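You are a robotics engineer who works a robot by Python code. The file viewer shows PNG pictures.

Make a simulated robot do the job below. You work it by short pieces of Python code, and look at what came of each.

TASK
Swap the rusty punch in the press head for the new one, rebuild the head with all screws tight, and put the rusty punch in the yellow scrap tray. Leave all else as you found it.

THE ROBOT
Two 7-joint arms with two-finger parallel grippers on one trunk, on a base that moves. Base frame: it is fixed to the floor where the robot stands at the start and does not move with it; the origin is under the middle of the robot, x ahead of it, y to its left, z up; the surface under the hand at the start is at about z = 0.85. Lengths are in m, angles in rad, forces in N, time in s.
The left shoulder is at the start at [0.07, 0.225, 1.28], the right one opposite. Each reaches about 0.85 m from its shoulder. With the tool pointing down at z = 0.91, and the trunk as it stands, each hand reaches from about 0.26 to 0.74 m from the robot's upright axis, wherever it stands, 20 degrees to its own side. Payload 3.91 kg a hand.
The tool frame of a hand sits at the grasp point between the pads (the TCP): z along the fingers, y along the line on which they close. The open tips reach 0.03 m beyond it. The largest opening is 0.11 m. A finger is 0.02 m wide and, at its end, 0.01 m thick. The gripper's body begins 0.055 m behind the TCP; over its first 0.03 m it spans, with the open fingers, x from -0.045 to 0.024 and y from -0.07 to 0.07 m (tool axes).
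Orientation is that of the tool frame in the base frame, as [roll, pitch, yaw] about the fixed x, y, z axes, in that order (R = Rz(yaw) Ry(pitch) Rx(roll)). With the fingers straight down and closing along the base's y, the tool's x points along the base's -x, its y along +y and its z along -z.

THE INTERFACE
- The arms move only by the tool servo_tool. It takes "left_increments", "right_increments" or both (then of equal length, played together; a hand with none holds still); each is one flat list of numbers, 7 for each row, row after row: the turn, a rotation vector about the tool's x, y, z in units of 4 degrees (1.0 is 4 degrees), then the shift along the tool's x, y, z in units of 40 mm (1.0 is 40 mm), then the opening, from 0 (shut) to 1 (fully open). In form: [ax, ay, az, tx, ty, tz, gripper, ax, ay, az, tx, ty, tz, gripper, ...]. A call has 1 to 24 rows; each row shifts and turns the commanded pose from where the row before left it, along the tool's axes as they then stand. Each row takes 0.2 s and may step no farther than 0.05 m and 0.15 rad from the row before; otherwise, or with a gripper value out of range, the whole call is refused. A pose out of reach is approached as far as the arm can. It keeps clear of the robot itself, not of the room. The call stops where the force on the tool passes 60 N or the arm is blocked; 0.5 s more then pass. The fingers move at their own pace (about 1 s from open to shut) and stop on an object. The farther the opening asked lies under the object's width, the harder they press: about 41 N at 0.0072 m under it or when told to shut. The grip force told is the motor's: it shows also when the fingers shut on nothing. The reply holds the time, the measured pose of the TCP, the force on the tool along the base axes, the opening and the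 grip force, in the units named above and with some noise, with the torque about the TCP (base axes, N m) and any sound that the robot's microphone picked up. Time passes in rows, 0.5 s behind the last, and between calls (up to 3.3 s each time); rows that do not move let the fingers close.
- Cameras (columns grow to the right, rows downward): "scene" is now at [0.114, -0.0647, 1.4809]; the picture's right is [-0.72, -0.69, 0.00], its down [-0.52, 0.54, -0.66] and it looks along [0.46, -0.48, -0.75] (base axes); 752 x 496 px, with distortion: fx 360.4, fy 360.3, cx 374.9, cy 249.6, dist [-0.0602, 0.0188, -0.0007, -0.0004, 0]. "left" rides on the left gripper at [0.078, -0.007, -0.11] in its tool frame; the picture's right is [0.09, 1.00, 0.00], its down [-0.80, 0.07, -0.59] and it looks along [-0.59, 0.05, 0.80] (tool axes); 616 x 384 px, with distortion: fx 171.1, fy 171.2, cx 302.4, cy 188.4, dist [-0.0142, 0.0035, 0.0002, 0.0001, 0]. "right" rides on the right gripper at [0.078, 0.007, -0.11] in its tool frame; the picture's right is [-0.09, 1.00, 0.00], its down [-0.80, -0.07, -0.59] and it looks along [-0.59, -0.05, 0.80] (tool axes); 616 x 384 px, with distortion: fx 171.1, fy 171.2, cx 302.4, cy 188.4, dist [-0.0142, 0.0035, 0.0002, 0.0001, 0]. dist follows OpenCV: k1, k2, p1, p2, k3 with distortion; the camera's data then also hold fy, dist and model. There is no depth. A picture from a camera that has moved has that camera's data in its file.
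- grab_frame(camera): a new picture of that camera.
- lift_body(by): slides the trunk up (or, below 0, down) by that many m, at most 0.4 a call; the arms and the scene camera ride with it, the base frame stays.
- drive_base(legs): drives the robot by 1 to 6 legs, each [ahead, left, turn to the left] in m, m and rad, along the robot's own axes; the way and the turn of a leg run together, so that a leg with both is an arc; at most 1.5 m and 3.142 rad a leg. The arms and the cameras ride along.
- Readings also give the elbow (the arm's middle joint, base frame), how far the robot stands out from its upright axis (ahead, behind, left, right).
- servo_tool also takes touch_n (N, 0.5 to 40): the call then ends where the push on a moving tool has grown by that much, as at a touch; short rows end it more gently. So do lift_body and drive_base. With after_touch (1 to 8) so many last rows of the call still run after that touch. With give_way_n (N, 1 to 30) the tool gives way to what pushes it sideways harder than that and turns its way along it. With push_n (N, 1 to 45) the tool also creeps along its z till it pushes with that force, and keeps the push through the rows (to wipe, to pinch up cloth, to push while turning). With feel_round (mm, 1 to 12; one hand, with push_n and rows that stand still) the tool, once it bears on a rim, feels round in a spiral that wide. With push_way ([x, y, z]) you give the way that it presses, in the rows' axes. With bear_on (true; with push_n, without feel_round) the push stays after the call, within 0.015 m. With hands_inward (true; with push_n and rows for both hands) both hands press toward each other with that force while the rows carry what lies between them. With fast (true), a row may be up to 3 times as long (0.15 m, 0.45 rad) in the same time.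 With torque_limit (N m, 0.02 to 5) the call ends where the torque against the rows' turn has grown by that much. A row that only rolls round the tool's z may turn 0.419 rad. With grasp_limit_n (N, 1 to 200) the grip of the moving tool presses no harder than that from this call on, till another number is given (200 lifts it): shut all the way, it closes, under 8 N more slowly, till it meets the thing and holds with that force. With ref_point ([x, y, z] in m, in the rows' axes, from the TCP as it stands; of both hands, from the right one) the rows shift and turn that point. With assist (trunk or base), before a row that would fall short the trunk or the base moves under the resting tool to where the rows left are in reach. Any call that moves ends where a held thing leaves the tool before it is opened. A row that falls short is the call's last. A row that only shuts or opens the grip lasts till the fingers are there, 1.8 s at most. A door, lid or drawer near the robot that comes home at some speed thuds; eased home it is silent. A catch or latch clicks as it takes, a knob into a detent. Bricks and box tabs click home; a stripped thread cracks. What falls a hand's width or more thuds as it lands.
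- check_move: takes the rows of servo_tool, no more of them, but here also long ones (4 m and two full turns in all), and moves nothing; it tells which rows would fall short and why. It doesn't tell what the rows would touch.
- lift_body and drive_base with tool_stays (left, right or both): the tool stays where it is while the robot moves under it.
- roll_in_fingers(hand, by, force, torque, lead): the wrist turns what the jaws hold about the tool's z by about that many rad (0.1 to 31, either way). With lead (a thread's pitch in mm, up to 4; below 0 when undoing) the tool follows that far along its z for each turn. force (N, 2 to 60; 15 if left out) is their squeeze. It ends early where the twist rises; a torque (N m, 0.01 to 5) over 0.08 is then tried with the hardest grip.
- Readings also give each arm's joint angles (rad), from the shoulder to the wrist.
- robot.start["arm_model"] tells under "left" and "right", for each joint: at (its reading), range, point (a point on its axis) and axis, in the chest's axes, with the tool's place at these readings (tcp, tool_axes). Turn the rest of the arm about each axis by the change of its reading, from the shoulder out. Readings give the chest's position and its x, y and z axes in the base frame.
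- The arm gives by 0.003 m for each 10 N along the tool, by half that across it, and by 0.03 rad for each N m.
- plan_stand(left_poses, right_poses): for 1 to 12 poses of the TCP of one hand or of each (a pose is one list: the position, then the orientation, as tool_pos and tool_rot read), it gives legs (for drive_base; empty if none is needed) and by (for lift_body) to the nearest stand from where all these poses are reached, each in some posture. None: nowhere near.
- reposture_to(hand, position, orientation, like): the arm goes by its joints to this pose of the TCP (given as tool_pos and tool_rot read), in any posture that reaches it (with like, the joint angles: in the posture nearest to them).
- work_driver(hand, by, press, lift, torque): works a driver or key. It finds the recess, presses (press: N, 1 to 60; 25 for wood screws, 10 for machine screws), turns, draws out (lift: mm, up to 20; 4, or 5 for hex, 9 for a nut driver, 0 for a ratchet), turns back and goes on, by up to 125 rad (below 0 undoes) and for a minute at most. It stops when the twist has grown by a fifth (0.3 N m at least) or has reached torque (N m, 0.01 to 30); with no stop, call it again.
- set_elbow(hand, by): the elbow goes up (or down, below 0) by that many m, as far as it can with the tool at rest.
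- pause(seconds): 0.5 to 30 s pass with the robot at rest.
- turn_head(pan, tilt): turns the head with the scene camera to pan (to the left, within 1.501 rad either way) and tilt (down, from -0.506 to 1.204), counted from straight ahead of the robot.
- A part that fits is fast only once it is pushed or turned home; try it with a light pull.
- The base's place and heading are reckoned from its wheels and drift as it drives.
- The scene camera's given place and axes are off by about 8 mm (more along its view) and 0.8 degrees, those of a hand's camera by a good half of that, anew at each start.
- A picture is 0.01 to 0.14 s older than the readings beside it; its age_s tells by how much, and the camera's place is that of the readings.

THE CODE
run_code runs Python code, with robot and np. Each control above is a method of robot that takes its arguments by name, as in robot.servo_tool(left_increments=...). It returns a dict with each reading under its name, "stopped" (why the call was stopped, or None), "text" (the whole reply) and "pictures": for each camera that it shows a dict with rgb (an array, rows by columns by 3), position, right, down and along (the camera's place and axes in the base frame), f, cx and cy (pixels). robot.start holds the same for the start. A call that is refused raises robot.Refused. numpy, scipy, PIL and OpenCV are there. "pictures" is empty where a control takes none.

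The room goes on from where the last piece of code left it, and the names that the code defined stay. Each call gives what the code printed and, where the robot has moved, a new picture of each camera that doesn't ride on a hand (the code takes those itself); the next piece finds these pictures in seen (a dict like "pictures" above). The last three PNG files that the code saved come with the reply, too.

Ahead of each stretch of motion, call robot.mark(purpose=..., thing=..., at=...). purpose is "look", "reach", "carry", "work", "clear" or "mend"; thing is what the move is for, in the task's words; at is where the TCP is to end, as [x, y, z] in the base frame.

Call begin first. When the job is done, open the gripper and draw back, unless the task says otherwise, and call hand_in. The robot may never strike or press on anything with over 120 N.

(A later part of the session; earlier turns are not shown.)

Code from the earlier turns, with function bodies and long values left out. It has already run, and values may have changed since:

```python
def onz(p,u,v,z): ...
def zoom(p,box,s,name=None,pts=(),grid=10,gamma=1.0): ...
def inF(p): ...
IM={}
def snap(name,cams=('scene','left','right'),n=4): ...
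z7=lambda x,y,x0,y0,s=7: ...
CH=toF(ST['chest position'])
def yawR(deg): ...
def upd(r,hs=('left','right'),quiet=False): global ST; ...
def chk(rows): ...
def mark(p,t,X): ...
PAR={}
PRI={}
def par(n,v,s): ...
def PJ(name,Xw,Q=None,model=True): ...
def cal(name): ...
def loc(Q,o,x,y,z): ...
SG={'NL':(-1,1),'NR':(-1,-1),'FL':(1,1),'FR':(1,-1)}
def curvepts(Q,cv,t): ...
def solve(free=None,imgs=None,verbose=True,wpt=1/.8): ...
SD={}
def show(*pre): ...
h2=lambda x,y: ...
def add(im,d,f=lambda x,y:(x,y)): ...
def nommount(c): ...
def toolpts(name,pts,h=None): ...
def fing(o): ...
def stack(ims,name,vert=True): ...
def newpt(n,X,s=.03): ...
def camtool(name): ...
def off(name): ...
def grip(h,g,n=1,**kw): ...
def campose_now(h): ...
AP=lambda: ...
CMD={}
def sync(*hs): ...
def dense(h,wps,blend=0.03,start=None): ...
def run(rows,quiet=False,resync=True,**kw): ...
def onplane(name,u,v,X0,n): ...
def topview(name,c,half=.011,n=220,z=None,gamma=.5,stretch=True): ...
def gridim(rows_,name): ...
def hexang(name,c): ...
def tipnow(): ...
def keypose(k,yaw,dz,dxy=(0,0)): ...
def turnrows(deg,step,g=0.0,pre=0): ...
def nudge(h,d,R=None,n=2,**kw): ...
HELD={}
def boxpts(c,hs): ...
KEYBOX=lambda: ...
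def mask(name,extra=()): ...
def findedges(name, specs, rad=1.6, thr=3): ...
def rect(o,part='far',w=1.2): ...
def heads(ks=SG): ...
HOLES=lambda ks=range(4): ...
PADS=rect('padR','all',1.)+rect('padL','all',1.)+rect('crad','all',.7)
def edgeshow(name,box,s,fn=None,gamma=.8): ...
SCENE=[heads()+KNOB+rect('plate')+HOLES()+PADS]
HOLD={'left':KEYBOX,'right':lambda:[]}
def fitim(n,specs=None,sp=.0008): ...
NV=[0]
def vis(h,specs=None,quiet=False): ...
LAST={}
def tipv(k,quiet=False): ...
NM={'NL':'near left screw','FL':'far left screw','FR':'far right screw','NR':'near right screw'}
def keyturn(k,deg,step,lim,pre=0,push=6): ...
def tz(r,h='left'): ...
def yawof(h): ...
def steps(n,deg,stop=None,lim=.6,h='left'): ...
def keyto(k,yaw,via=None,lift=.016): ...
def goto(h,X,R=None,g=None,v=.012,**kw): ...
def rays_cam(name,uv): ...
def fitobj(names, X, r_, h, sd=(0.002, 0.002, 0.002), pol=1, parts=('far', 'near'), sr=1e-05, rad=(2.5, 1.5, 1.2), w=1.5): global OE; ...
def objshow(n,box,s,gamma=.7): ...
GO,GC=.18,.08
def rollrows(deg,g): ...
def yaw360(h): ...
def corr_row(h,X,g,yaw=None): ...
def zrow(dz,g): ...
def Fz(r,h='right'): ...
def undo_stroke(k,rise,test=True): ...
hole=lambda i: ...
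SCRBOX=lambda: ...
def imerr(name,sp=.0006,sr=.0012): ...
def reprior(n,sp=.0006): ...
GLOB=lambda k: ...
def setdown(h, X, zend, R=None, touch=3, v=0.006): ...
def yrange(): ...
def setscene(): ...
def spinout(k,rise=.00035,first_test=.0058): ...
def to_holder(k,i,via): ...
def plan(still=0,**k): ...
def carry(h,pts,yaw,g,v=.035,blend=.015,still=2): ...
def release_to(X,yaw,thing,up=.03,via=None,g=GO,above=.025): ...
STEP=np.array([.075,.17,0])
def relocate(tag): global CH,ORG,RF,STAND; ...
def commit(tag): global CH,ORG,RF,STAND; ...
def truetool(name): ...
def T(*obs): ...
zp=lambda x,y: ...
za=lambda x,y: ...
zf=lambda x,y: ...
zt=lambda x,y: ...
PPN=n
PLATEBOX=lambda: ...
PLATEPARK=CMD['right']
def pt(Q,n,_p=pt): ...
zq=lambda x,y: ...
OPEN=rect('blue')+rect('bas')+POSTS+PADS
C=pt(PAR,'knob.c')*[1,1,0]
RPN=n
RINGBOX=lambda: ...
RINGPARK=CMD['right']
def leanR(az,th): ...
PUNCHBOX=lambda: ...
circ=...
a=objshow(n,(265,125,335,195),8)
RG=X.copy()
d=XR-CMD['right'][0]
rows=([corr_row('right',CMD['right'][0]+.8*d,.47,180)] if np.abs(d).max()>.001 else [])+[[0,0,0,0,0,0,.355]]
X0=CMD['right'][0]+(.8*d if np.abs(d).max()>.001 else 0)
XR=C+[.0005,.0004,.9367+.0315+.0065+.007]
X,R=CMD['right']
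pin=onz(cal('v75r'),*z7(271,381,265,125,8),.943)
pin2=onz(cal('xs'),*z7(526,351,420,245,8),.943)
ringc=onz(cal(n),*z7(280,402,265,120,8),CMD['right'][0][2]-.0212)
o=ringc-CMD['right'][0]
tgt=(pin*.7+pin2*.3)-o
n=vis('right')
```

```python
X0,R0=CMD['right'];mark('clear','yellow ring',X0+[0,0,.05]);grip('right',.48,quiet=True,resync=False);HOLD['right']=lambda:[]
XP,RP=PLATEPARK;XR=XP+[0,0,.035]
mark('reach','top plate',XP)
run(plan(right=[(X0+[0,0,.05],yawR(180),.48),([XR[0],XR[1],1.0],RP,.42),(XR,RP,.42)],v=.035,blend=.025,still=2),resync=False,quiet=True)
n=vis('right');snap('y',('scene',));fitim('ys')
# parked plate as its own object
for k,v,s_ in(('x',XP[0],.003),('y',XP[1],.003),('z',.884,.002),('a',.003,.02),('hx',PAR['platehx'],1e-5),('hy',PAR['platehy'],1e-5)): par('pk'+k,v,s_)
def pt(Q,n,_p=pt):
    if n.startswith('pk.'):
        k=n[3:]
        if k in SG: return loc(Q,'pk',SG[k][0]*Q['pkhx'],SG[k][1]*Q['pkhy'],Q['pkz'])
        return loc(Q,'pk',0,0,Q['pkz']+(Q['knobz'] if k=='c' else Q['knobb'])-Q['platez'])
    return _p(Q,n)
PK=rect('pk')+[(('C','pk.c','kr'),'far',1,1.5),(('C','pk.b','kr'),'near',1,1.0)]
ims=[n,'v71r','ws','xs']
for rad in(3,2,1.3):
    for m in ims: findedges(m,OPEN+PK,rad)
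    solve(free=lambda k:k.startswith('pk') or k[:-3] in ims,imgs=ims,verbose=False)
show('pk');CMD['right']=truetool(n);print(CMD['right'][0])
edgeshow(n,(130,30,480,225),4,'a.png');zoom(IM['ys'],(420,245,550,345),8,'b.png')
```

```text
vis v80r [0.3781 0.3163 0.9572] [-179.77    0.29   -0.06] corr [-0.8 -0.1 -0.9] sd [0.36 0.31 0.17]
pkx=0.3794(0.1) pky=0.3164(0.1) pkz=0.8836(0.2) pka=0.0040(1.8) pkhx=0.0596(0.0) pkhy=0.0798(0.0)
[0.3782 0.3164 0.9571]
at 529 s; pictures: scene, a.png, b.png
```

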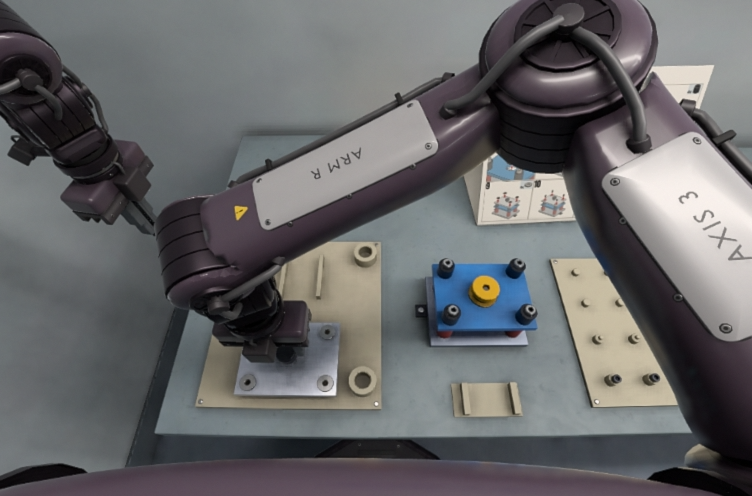

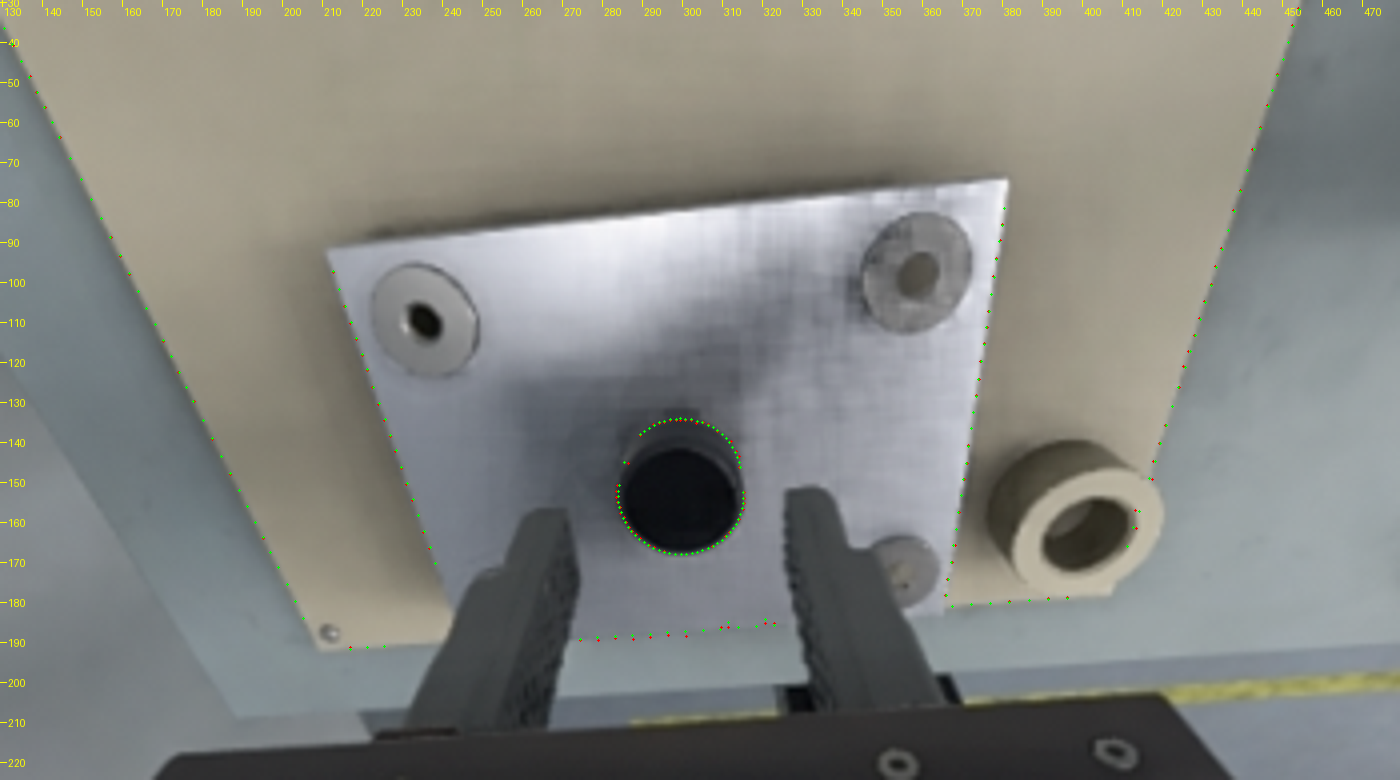

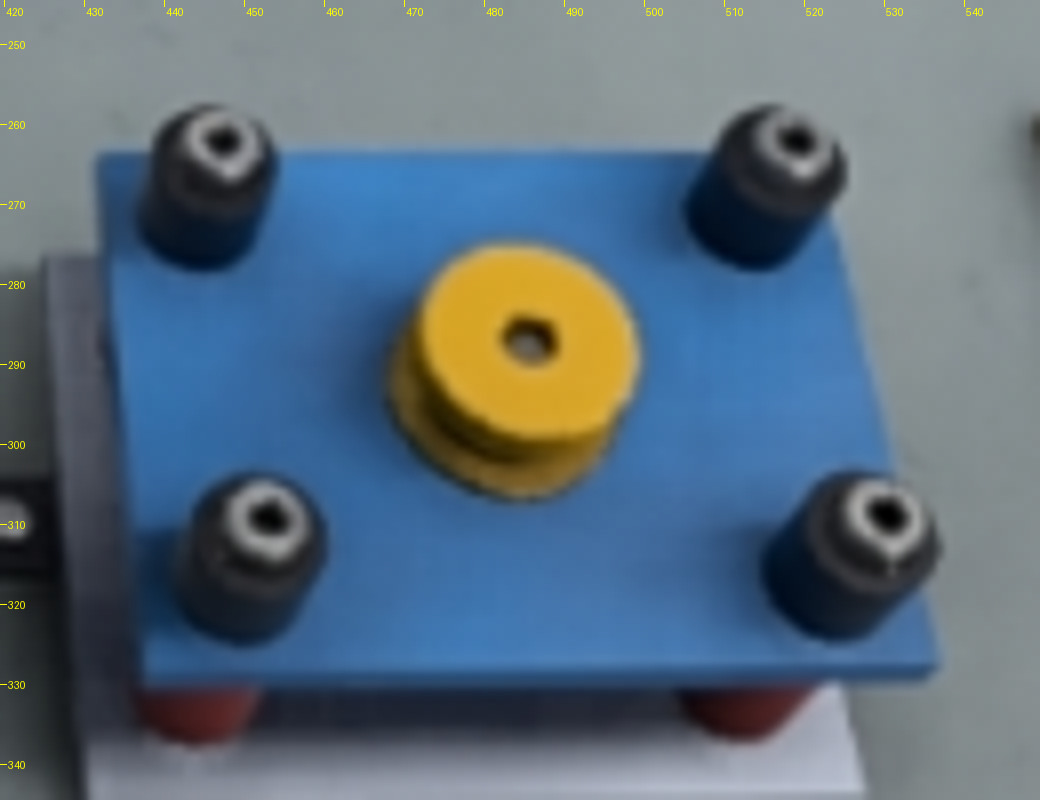

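```python
SCENE[0]=OPEN+PK
XR=np.array([PAR['pkx'],PAR['pky'],PAR['pkz']+.0384]);goto('right',XR,yawR(180.25),.40,v=.01)
n=vis('right');d=XR-CMD['right'][0];print(d*1e3)
big=np.abs(d[:2]).max()>.0008
rows=([corr_row('right',CMD['right'][0]+.8*d,.36,180.25)] if big else [])+[[0,0,0,0,0,0,0.]]
run({'right':np.array(rows,float)},resync=False);n=vis('right');GN=n
X0,R0=CMD['right'];INH=R0.T@(np.array([PAR['pkx'],PAR['pky'],PAR['pkz']])-X0);print('plate in hand',INH)
HOLD['right']=PLATEBOX;SCENE[0]=OPEN
XR=C+[0,0,1.015];mark('carry','top plate onto the posts',C+[0,0,.996])
rows=plan(right=[([X0[0],X0[1],1.03],R0,0),([XR[0],XR[1],1.03],R0,0),(XR,R0,0)],v=.022,blend=.025,still=3);r=chk(rows)
if 'short' not in r['text']:
    run(rows,resync=False);n=vis('right');print((CMD['right'][0]-C)*1e3)
    edgeshow(n,(130,30,480,225),4,'a.png');snap('z',('scene',));zoom(IM['zs'],(410,230,570,360),7,'b.png')
```

```text
vis v81r [0.3793 0.3176 0.9229] [-179.77    0.07    0.14] corr [ 0.4 -0.8 -0.3] sd [0.22 0.18 0.12]
[ 0.0747 -1.1259 -0.9211]
t=531.5 stopped=None
 right [0.3797 0.3165 0.9217] yaw/pit/rol [-179.73   -0.06   -0.15] F [-0.3 -0.1  0.2] T [ 0.06 -0.19  0.02] open 0.0314 grip 41.2 q [ 1.7  -0.31 -1.98  1.61 -1.11  0.1   0.35]
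  right joints allow a turn about the tool's z of: [2.793, -0.524]
  vis v82r [0.3792 0.3162 0.9225] [-179.72   -0.05   -0.06] corr [ 0.4 -1.7 -0.4] sd [0.22 0.21 0.12]
plate in hand [ 0.0002 -0.0001  0.0389]
rows 26 every row is in reach
t=537.4 stopped=None
 right [ 0.4772 -0.005   1.014 ] yaw/pit/rol [-179.73   -0.17   -0.15] F [ 0.7  0.2 -5.9] T [ 0.03 -0.02  0.02] open 0.0314 grip 41.0 q [ 2.07  0.76 -2.17  2.14 -1.18  0.18 -0.27]
  right joints allow a turn about the tool's z of: [3.316, -2.793]
  vis v83r [ 0.4769 -0.005   1.0133] [-179.72   -0.17   -0.16] corr [-0.4  0.2  0.1] sd [0.32 0.27 0.18]
[   1.9351   -1.3224 1013.3116]
at 537 s; pictures: scene, a.png, b.png
```

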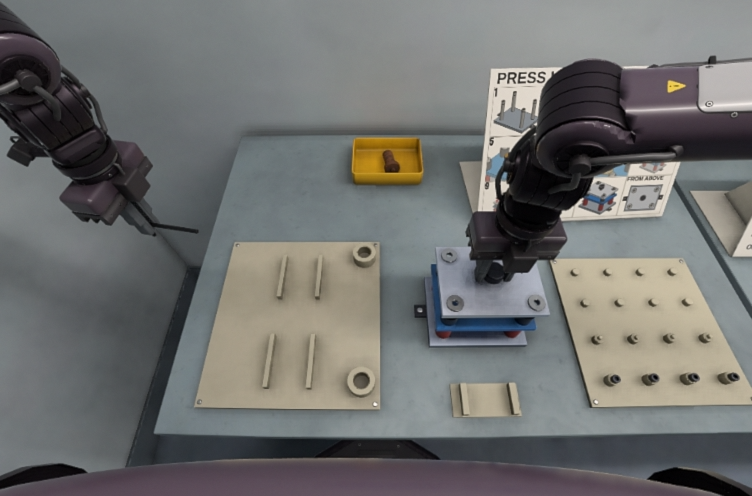

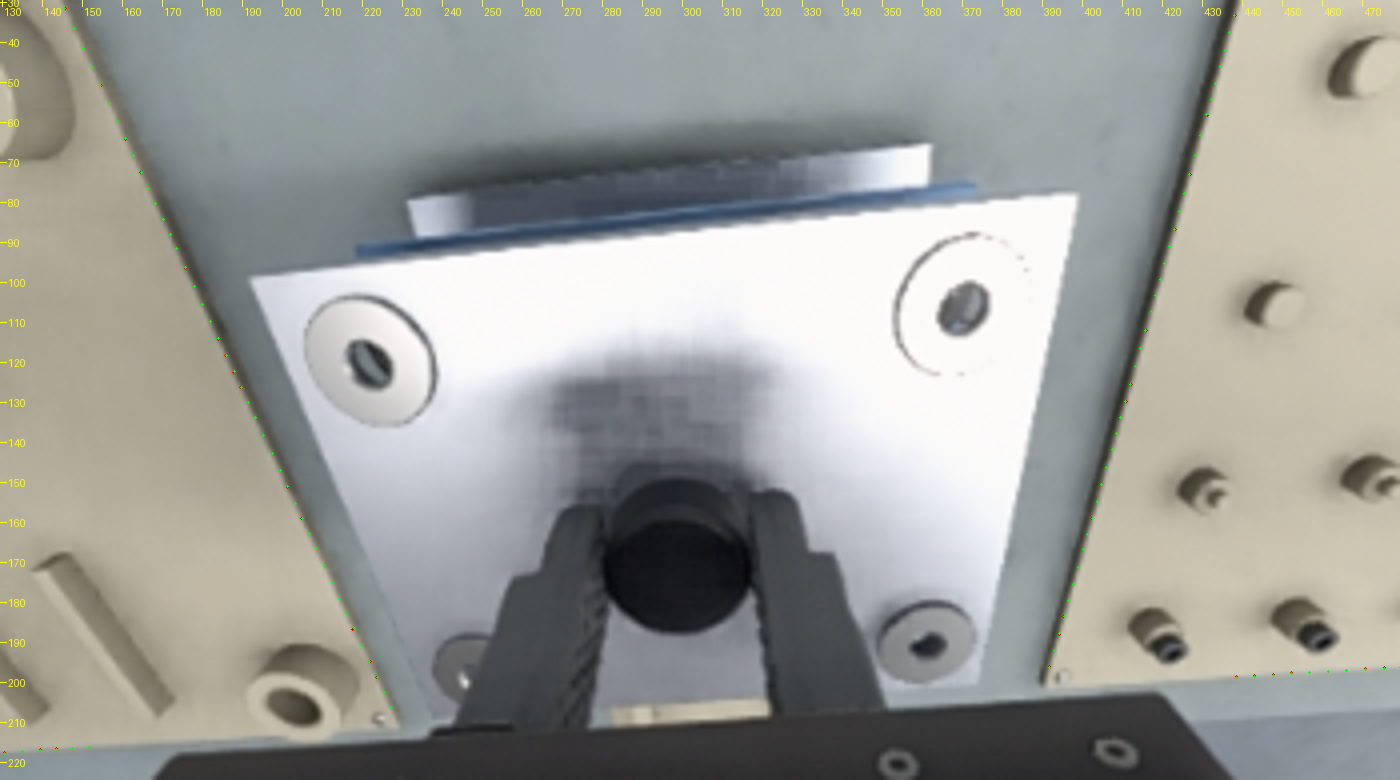

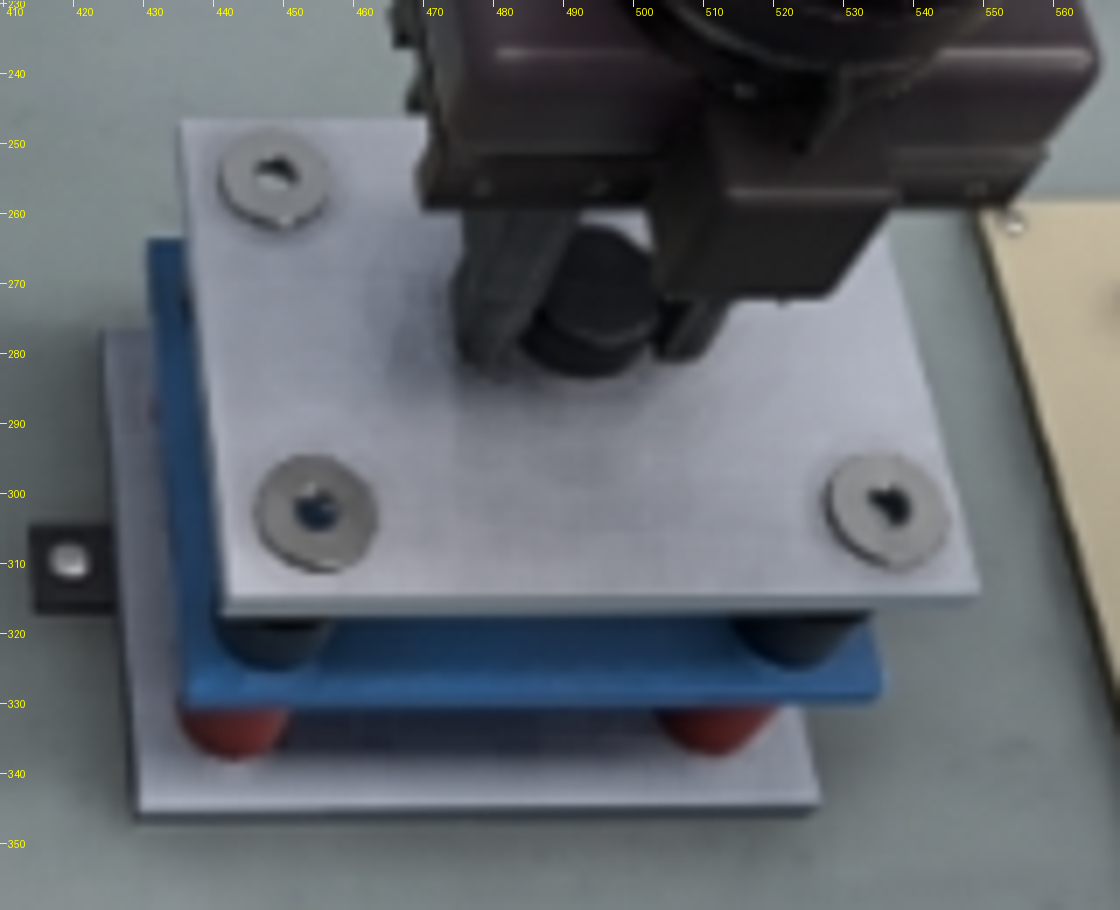

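```python
RPL=yawR(180.27);XT=C+[-.0002,-.0001,0]
X0,R0=CMD['right'];run(plan(right=[([XT[0],XT[1],1.009],RPL,0)],N=3,still=2),resync=False,quiet=True)
n=vis('right');d=CMD['right'][0]-XT;print(d*1e3)
if np.linalg.norm(d[:2])<.0012:
    X0,R0=CMD['right'];tg=X0-d*[.6,.6,0]
    r=run(plan(v=.003,right=[([tg[0],tg[1],1.007],RPL,0),([tg[0],tg[1],.9935],RPL,0)],blend=.001),touch_n=9,resync=False)
    n=vis('right');print((CMD['right'][0]-C)*1e3)
stack([zoom(IM[k],(180,60,420,215),3) for k in(n,PPN)],'a.png',False)
```

```text
vis v84r [ 0.475  -0.0037  1.0084] [-179.71   -0.17   -0.14] corr [-0.3 -0.5 -0.2] sd [0.35 0.26 0.18]
[   0.1986    0.1115 1008.3782]
t=540.3 stopped=None
 right [ 0.4743 -0.003   0.997 ] yaw/pit/rol [-179.73   -0.06   -0.15] F [ 0.1 -0.6  1.9] T [0.31 0.09 0.1 ] open 0.0314 grip 40.7 q [ 2.03  0.75 -2.18  2.13 -1.15  0.13 -0.27]
  right joints allow a turn about the tool's z of: [3.316, -2.793]
  vis v85r [ 0.4742 -0.0037  0.9964] [-179.68   -0.06   -0.13] corr [-0.1 -1.  -0.2] sd [0.5  0.25 0.18]
[ -0.778    0.0266 996.3546]
at 540 s; pictures: scene, a.png
```

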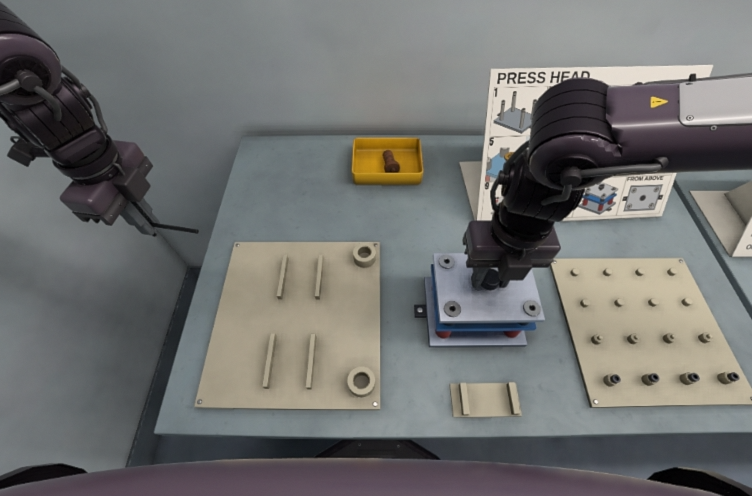

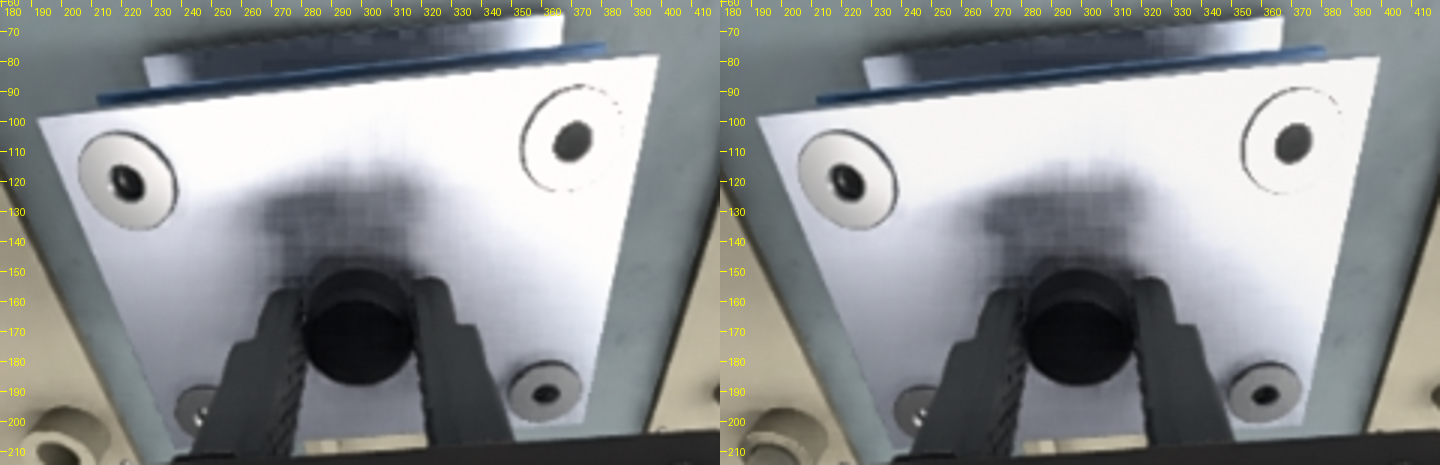

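```python
X0,R0=CMD['right'];mark('clear','top plate',X0+[0,0,.055]);grip('right',.42,quiet=True,resync=False);HOLD['right']=lambda:[]
run(plan(right=[(X0+[0,0,.03],R0,.42),(X0+[0,0,.055],yawR(180),.3)],v=.02,blend=.0),resync=False,quiet=True)
SCENE[0]=OPEN[8+4:]+rect('bas')   # pads and base only
n=vis('right');TOPN=n
mark('reach','screws in their holders',X0+[0,0,.055]-STEP)
r=upd(robot.drive_base(legs=[[float(-STEP[0]),float(-STEP[1]),0.0]]))
SCENE[0]=PADS+rect('bas')
ns=relocate('aa');commit('aa');snap('ab')
for c in 'slr':
    HELD['ab'+c]=HOLD['left']() if c=='l' else [];fitim('ab'+c)
CMD['right']=truetool('abr');CMD['left']=truetool('abl');print(CMD['right'][0],CMD['left'][0],CH)
zoom(IM[TOPN],(200,60,400,200),6,'a.png');edgeshow('abr',(0,0,616,225),2,'b.png')
```

```text
vis v86r [ 0.4747 -0.004   1.0496] [-179.7    -0.07   -0.05] corr [ 0.8 -0.5 -0.1] sd [0.34 0.29 0.18]
t=545.1 stopped=None
 left [0.4654 0.3603 1.0475] yaw/pit/rol [-99.46  -0.11   0.09] F [ 0.1  0.5 -0.2] T [-0.   -0.03 -0.  ] open 0.0053 grip 41.2 q [ 2.29  1.02 -2.43  1.79 -1.28  0.3   0.5 ]
 right [ 0.4011 -0.1732  1.05  ] yaw/pit/rol [-179.61    0.23    0.09] F [ 0.3 -0.1  0.4] T [ 0.04  0.02 -0.01] open 0.0335 grip 0.1 q [ 2.14  0.78 -2.11  2.16 -1.25  0.25 -0.26]
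{'aal': 0.09, 'aar': 0.16, 'aas': 0.13}
st2_0=-0.0002(0.5) st2_1=-0.0007(0.5) st2_2=-0.0000(0.0) st2_3=0.0000(0.0) st2_4=0.0000(0.0) st2_5=0.0006(0.8)
[ 0.3999 -0.1732  1.05  ] [0.4671 0.3618 1.0479] [0.0059 0.0036 1.2818]
at 545 s; pictures: scene, a.png, b.png
```

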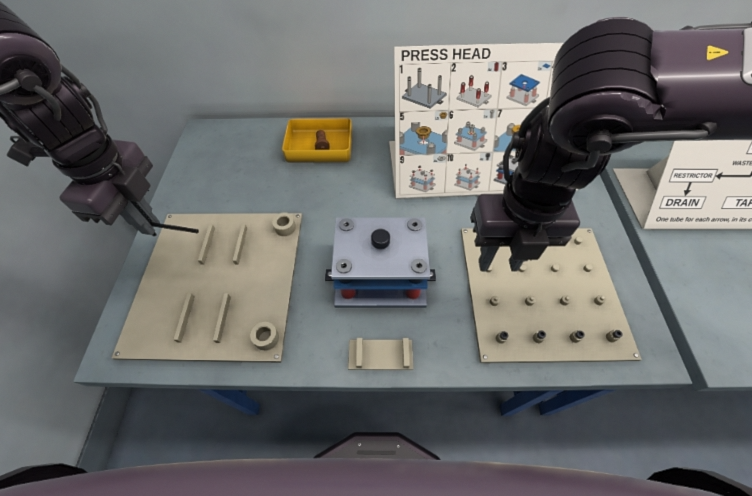

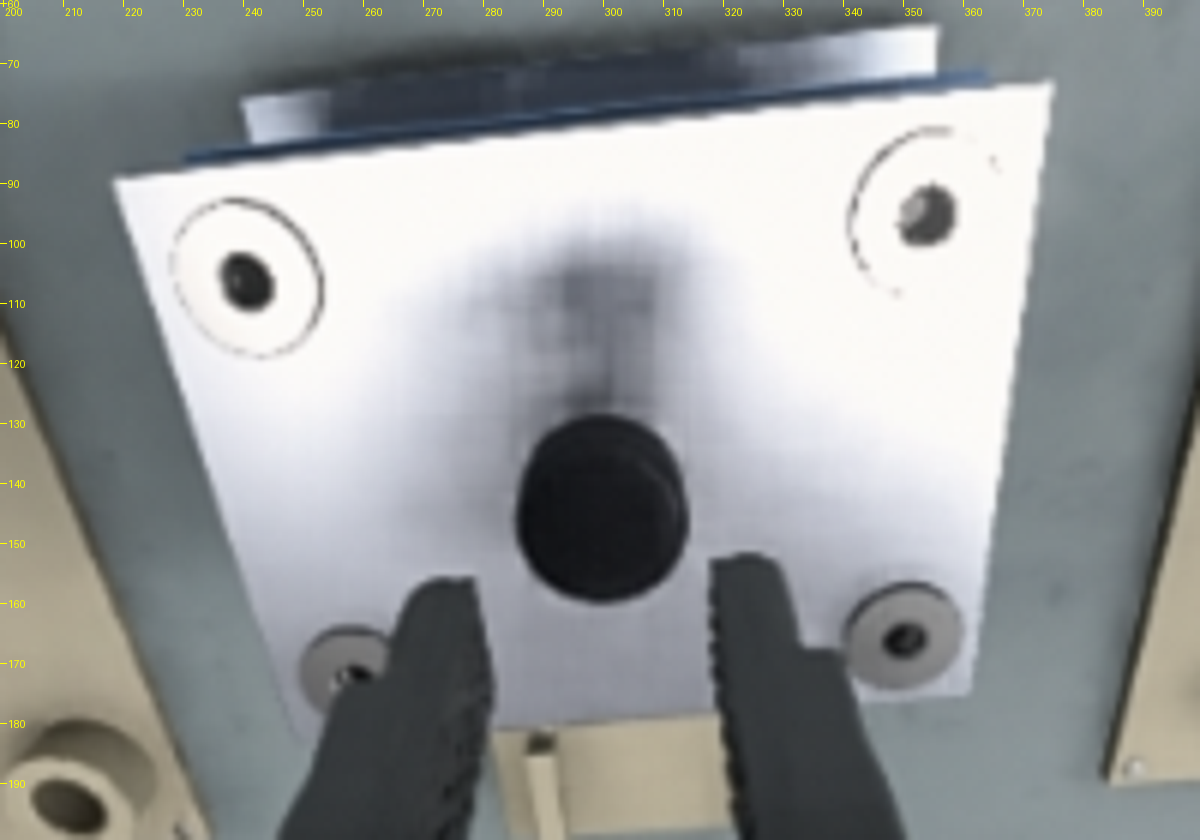

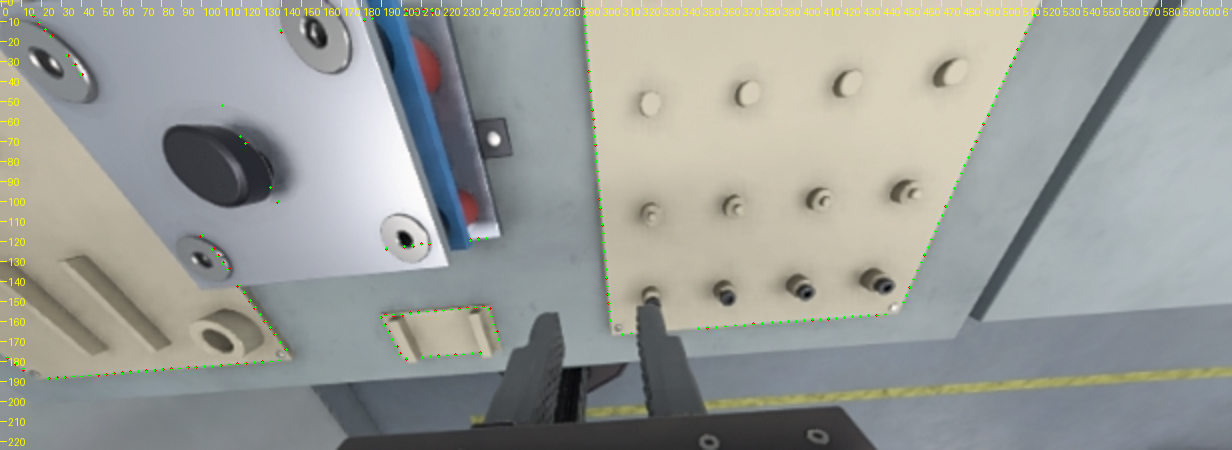

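```python
def pt(Q,n,_p=pt):
    if n[:4]=='scr.' or n[:5]=='wash.':
        o,k=n.split('.');return loc(Q,'p',SG[k][0]*Q['sx'],SG[k][1]*Q['sy'],Q[o+'z'])
    return _p(Q,n)
old=[PAR['plate'+k] for k in 'xyza']
PRESENT=[];FREEH=[];setscene()
ims=[TOPN,'abs','abr']
for k,s_ in zip('xyza',(.002,.002,.002,.02)): PRI['plate'+k]=(PAR['plate'+k],s_)
for rad in(2,1.3):
    for m in ims: findedges(m,SCENE[0],rad)
    solve(free=lambda k:k in('platex','platey','platez','platea') or k[:-3] in ims,imgs=ims,verbose=False)
print('plate shift',(np.array([PAR['plate'+k] for k in 'xyza'])-old)*1e3)
PAR['platez']=old[2]
CMD['right']=truetool('abr')
WO={}
for k in SG:
    X=fitobj(ims,pt(PAR,'wash.'+k),.0045,0,sd=(.002,.002,1e-5),pol=1,parts=('all',None),sr=.0005,rad=(2,1.5,1.2));a=(X-pt(PAR,'wash.'+k))*1e3;r1=PAR['or']
    X=fitobj(ims,pt(PAR,'wash.'+k),.013,.004,sd=(.002,.002,1e-5),pol=0,parts=('far',None),sr=.0005,rad=(2,1.5,1.2));WO[k]=X-pt(PAR,'wash.'+k);print(k,'hole',a.round(1),round(r1,4),'rim',(WO[k]*1e3).round(1),round(PAR['or'],4))
gridim([[topview(m,pt(PAR,'wash.'+k),half=.016,n=250,stretch=False) for k in SG] for m in ims],'a.png')
```

```text
plate shift [0.1704 0.1614 0.0801 1.0156]
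NL hole [ 0.3 -0.7 -0. ] 0.0044 rim [-0.1  0.2  0. ] 0.0131
NR hole [ 0.6 -2.9 -0. ] 0.0044 rim [ 0.5 -2.4 -0. ] 0.013
FL hole [ 0.2 -0.4 -0. ] 0.0048 rim [0.1 0.8 0. ] 0.0132
FR hole [ 0.2 -0.4 -0. ] 0.0047 rim [-0.2 -0.3 -0. ] 0.013
at 545 s; pictures: a.png
```

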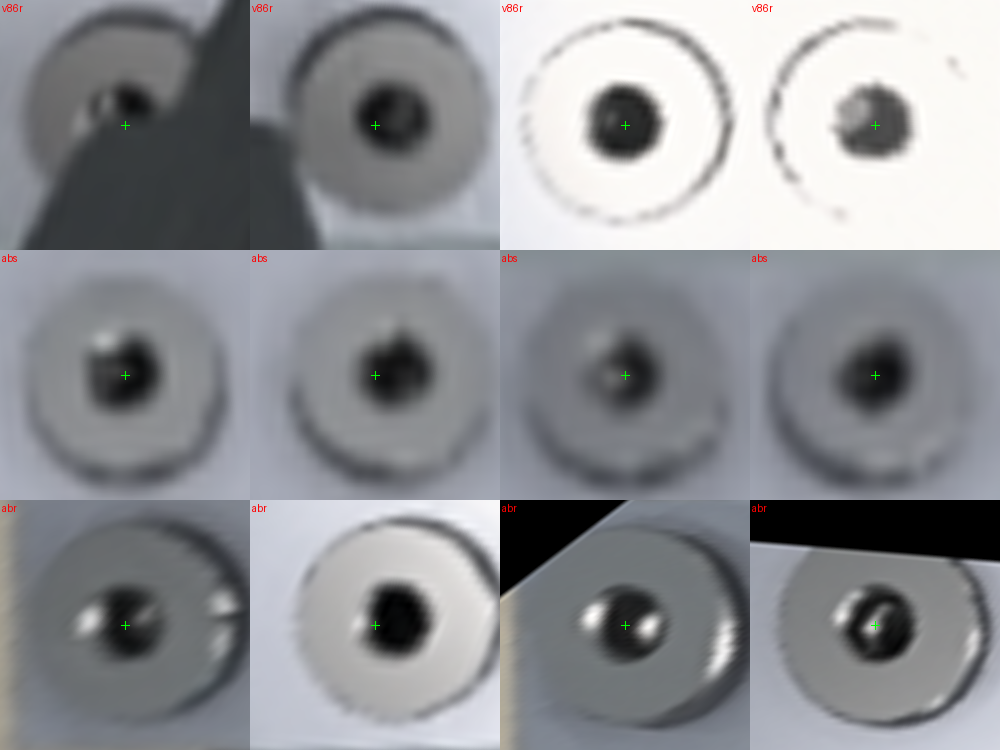

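```python
INHOLD=[0,1,2,3]
def screw_in_holder(i,n):
    X=fitobj(n,hole(i)+[0,0,.0078],PAR['hr'],.0078,sd=(.001,.001,.0003),pol=1,parts=('far','near'),rad=(2,1.5,1.2));return X
def pick_screw(i):
    n=vis('right',quiet=True);X=screw_in_holder(i,n);a=objshow(n,(280,135,320,180),12);print('head-hole',((X-hole(i))*1e3).round(1),'tcp',((CMD['right'][0]-hole(i))*1e3).round(1))
    XR=np.array([X[0],X[1],hole(i)[2]+.0313]);mark('reach','screw',XR)
    run(plan(right=[(XR,yawR(180),GO)],v=.007,still=1),resync=False,quiet=True)
    n=vis('right',quiet=True);X=screw_in_holder(i,n);d=np.array([X[0],X[1],XR[2]])-CMD['right'][0];print('left over',(d*1e3).round(1));b=objshow(n,(280,140,320,185),12)
    big=np.abs(d[:2]).max()>.0005 or abs(d[2])>.001
    rows=([corr_row('right',CMD['right'][0]+.8*d,GO,180)] if big else [])+[[0,0,0,0,0,0,GC]]
    r=run({'right':np.array(rows,float)},resync=False,quiet=True);print('grip',r['right_opening'],r['right_gripper_force'],r['right_force'])
    HOLD['right']=SCRBOX;n=vis('right',quiet=True)
    c=zoom(IM[n],(280,140,320,185),12,gamma=.7,pts=PJ('Tr',circ(.0062,(0,0,.0235))))
    stack([a,b,c],'a.png',False);return n
XR=hole(0)+[0,0,.05];mark('reach','screw',XR)
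carry('right',[[.375,-.195,1.0],XR+[0,0,.03],XR],180,GO)
n=pick_screw(0)
```

```text
head-hole [-1.4  1.1  7.9] tcp [ 0.7  1.9 50.5]
left over [ 1.7 -1.2 -0.4]
grip 0.0178 36.8 [0.8, 2.1, 1.6]
at 550 s; pictures: scene, a.png
```

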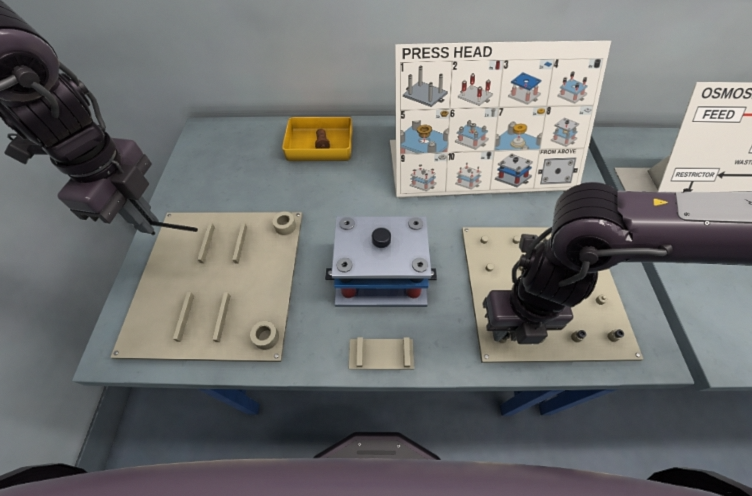

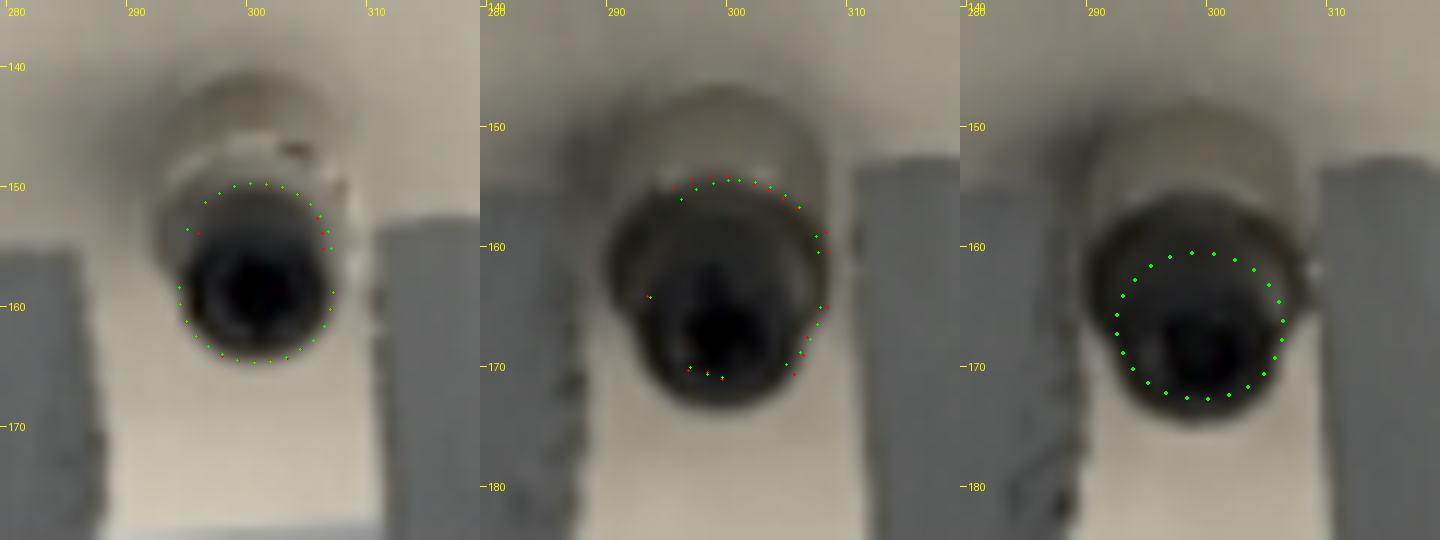

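```python
ims=['v%dr'%k for k in(NV[0]-2,NV[0]-1,NV[0])];HELD[ims[2]]=[]
X=fitobj(ims+['abr','abs'],hole(0)+[-.001,.0005,.0095],PAR['hr'],.0078,sd=(.002,.002,.003),pol=1,parts=('far',None),rad=(1.5,1.2,1.0));print(((X-hole(0))*1e3).round(1),[round(SD[k]*1e3,2) for k in('ox','oy','oz')])
stack([objshow(m,(280,138,320,183),10) for m in ims],'a.png',False)
for i in(1,2,3):
    Y=fitobj(ims+['abr','abs','v71r' ][:2],hole(i)+[0,0,.0095],PAR['hr'],.0078,sd=(.002,.002,.003),pol=1,parts=('far',None),rad=(2,1.5,1.2));print(i,((Y-hole(i))*1e3).round(1),[round(SD[k]*1e3,2) for k in('ox','oy','oz')])
print((CMD['right'][0]-hole(0))*1e3)
zoom(IM[ims[2]],(335,115,545,185),6,'b.png',pts=PJ(ims[2],np.vstack([circ(.009,hole(i)) for i in(1,2,3)])))
```

```text
[-1.   0.9  9.1] [np.float64(0.31), np.float64(0.14), np.float64(0.52)]
1 [-0.2  2.2  9.4] [np.float64(0.32), np.float64(0.27), np.float64(0.56)]
2 [-0.5  1.3  9.2] [np.float64(0.29), np.float64(0.47), np.float64(0.51)]
3 [-0.3  0.8  9.2] [np.float64(0.22), np.float64(0.52), np.float64(0.38)]
[-0.1283  0.6922 30.672 ]
at 550 s; pictures: a.png, b.png
```

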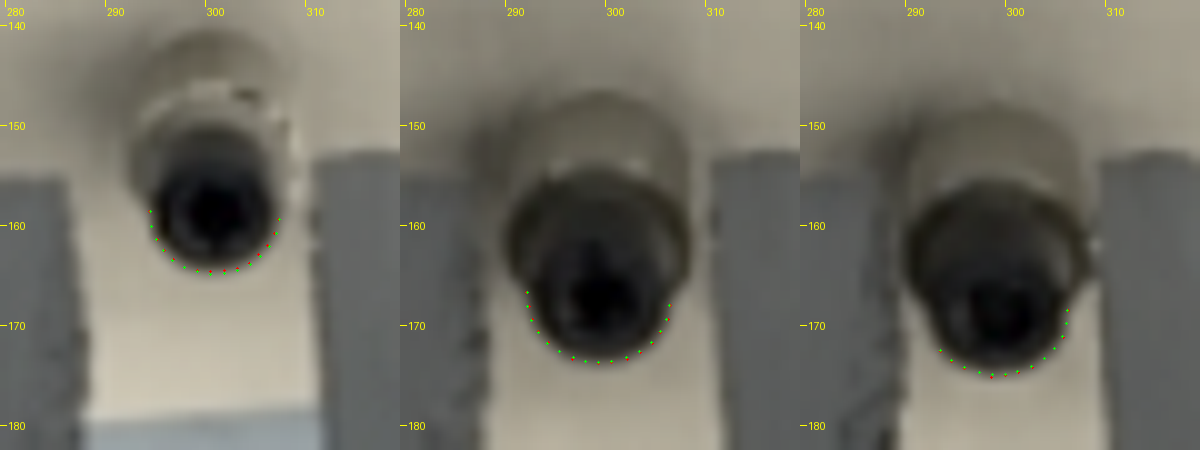

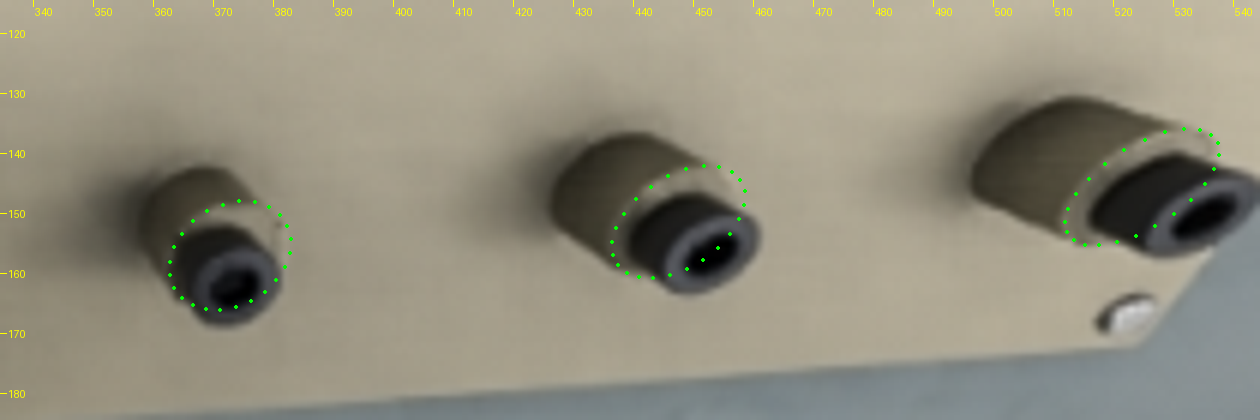

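```python
HT=.0092
def screw_in_holder(i,n,X0=None):
    X=fitobj(n,hole(i)+[0,0,HT] if X0 is None else X0,PAR['hr'],.0078,sd=(.002,.002,1e-5),pol=1,parts=('far',None),rad=(2.5,1.5,1.0) if X0 is None else (1.5,1.0));return X
XR=np.array([X[0],X[1],hole(0)[2]+.0328]);mark('mend','screw',XR)
HOLD['right']=lambda:[]
run({'right':np.array([[0,0,0,0,0,0,.2],corr_row('right',XR,.2,180)],float)},resync=False,quiet=True)
def close_on_screw(i,X):
    n=vis('right',quiet=True);X=screw_in_holder(i,n,X);d=np.array([X[0],X[1],hole(i)[2]+.0328])-CMD['right'][0];print('left over',(d*1e3).round(1));b=objshow(n,(280,140,320,185),12)
    big=np.abs(d[:2]).max()>.0006 or abs(d[2])>.0007
    rows=([corr_row('right',CMD['right'][0]+.8*d,GO,180)] if big else [])+[[0,0,0,0,0,0,GC]]
    r=run({'right':np.array(rows,float)},resync=False,quiet=True);print('grip',r['right_opening'],r['right_gripper_force'],r['right_force'])
    HOLD['right']=SCRBOX;n=vis('right',quiet=True)
    c=zoom(IM[n],(280,140,320,185),12,gamma=.7,pts=PJ('Tr',circ(.0062,(0,0,.0235))))
    stack([b,c],'a.png',False);return r['right_opening']<.0135
print(close_on_screw(0,X))
```

```text
left over [0.2 1.3 0.3]
grip 0.0119 16.0 [0.0, -1.9, 1.4]
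True
at 552 s; pictures: scene, a.png
```

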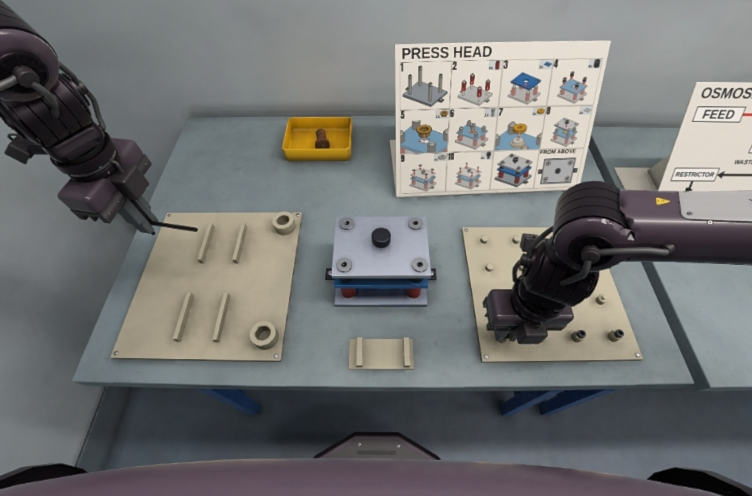

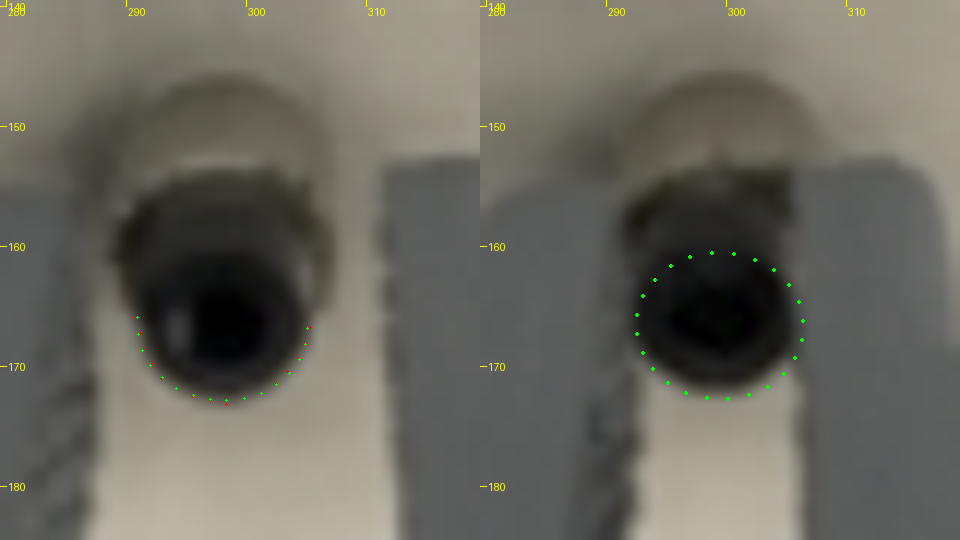

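```python
def to_post(k,i,via,yaw,off=(0,0)):
    X0,R0=CMD['right'];s=pt(PAR,'scr.'+k);XR=np.array([s[0]+off[0],s[1]+off[1],1.011])
    mark('carry',NM[k]+' into its post',[s[0],s[1],1.0])
    FREEH.append(i);setscene()
    ok=carry('right',[X0+[0,0,.04]]+via+[XR+[0,0,.025],XR],yaw,GC,still=3)
    n=vis('right');print('tcp-post',((CMD['right'][0]-s)*1e3).round(1),np.round(yrange()))
    return zoom(IM[n],(278,130,322,182),14,gamma=.7,pts=np.vstack([PJ('Tr',circ(.0062,(0,0,.0235))),PJ(n,np.vstack([circ(.0045,pt(PAR,'wash.'+k)),circ(.013,pt(PAR,'wash.'+k))]))]))
to_post('FR',0,[[.43,-.15,1.03]],320).save('a.png')
```

```text
vis v92r [ 0.5184 -0.0629  1.0109] [-40.15  -0.05   0.2 ] corr [ 0.4  0.1 -0.6] sd [0.13 0.11 0.12]
tcp-post [ 1.3  0.7 41.6] [320.   1. 328.]
at 559 s; pictures: scene, a.png
```

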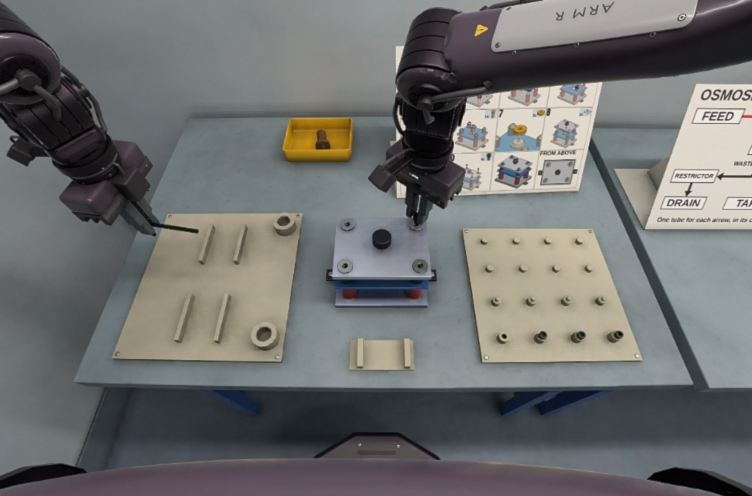

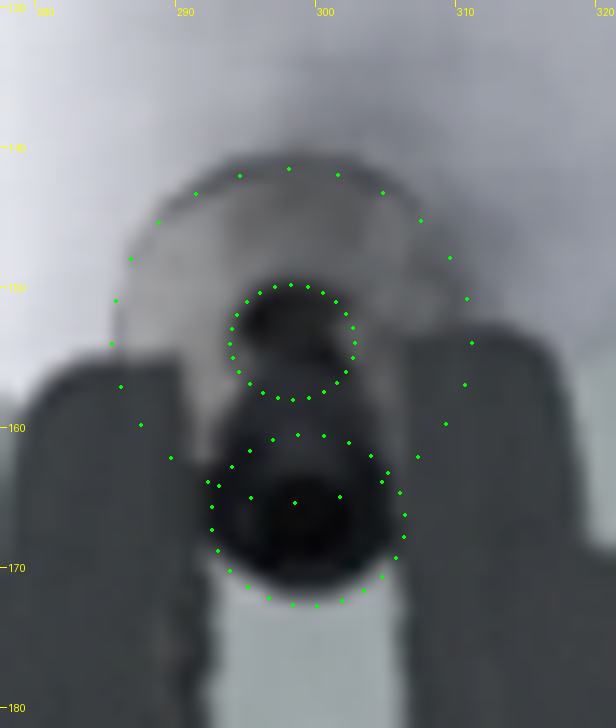

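```python
def start_thread(k,dx=0.0003):
    s=pt(PAR,'scr.'+k);X0,R0=CMD['right'];y=yaw360('right');tg=s-R0[:,0]*dx
    r=setdown('right',tg,.9965,yawR(y),touch=3,v=.004)
    n=vis('right',quiet=True);d=CMD['right'][0]-s;print('touch at',(d*1e3).round(1))
    if d[2]>.0335: return False
    mark('work',NM[k]+' (screw in)',[s[0],s[1],.9935])
    y,ya,yb=yrange();deg=y-ya;z0=CMD['right'][0][2]
    rows=[zrow(-.0018,GC)]+rollrows(-deg,GC)+[zrow(0,GC)]
    r=run({'right':np.array(rows,float)},quiet=True,resync=False);n=vis('right',quiet=True)
    print('after stroke',((CMD['right'][0]-s)*1e3).round(1),r['right_force'],r['right_wrist_torque'],r['stopped'])
    r=run({'right':np.array([zrow(.0035,GC),zrow(0,GC),zrow(0,GC)],float)},quiet=True,resync=False);n=vis('right',quiet=True)
    print('pull test',((CMD['right'][0]-s)*1e3).round(1),r['right_mean force'],r['right_opening'])
    return r['right_mean force'][2]<-3
print(start_thread('FR'))
zoom(IM[LAST['right']],(278,130,322,182),12,'a.png',gamma=.7)
```

```text
setdown stopped in row 7 (right hand): the force on the tool changed by as much as was asked; the commanded pose now lies on the row's line, as far along as the tool got [2.6, 0.7, -0.8]
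touch at [ 0.7  0.1 30. ]
after stroke [ 0.4  0.3 28.8] [3.5, 3.7, 0.9] [0.1, -0.06, 0.0] None
pull test [ 0.5  0.4 28.8] [3.2, 3.95, -6.69] 0.0119
True
at 565 s; pictures: scene, a.png
```

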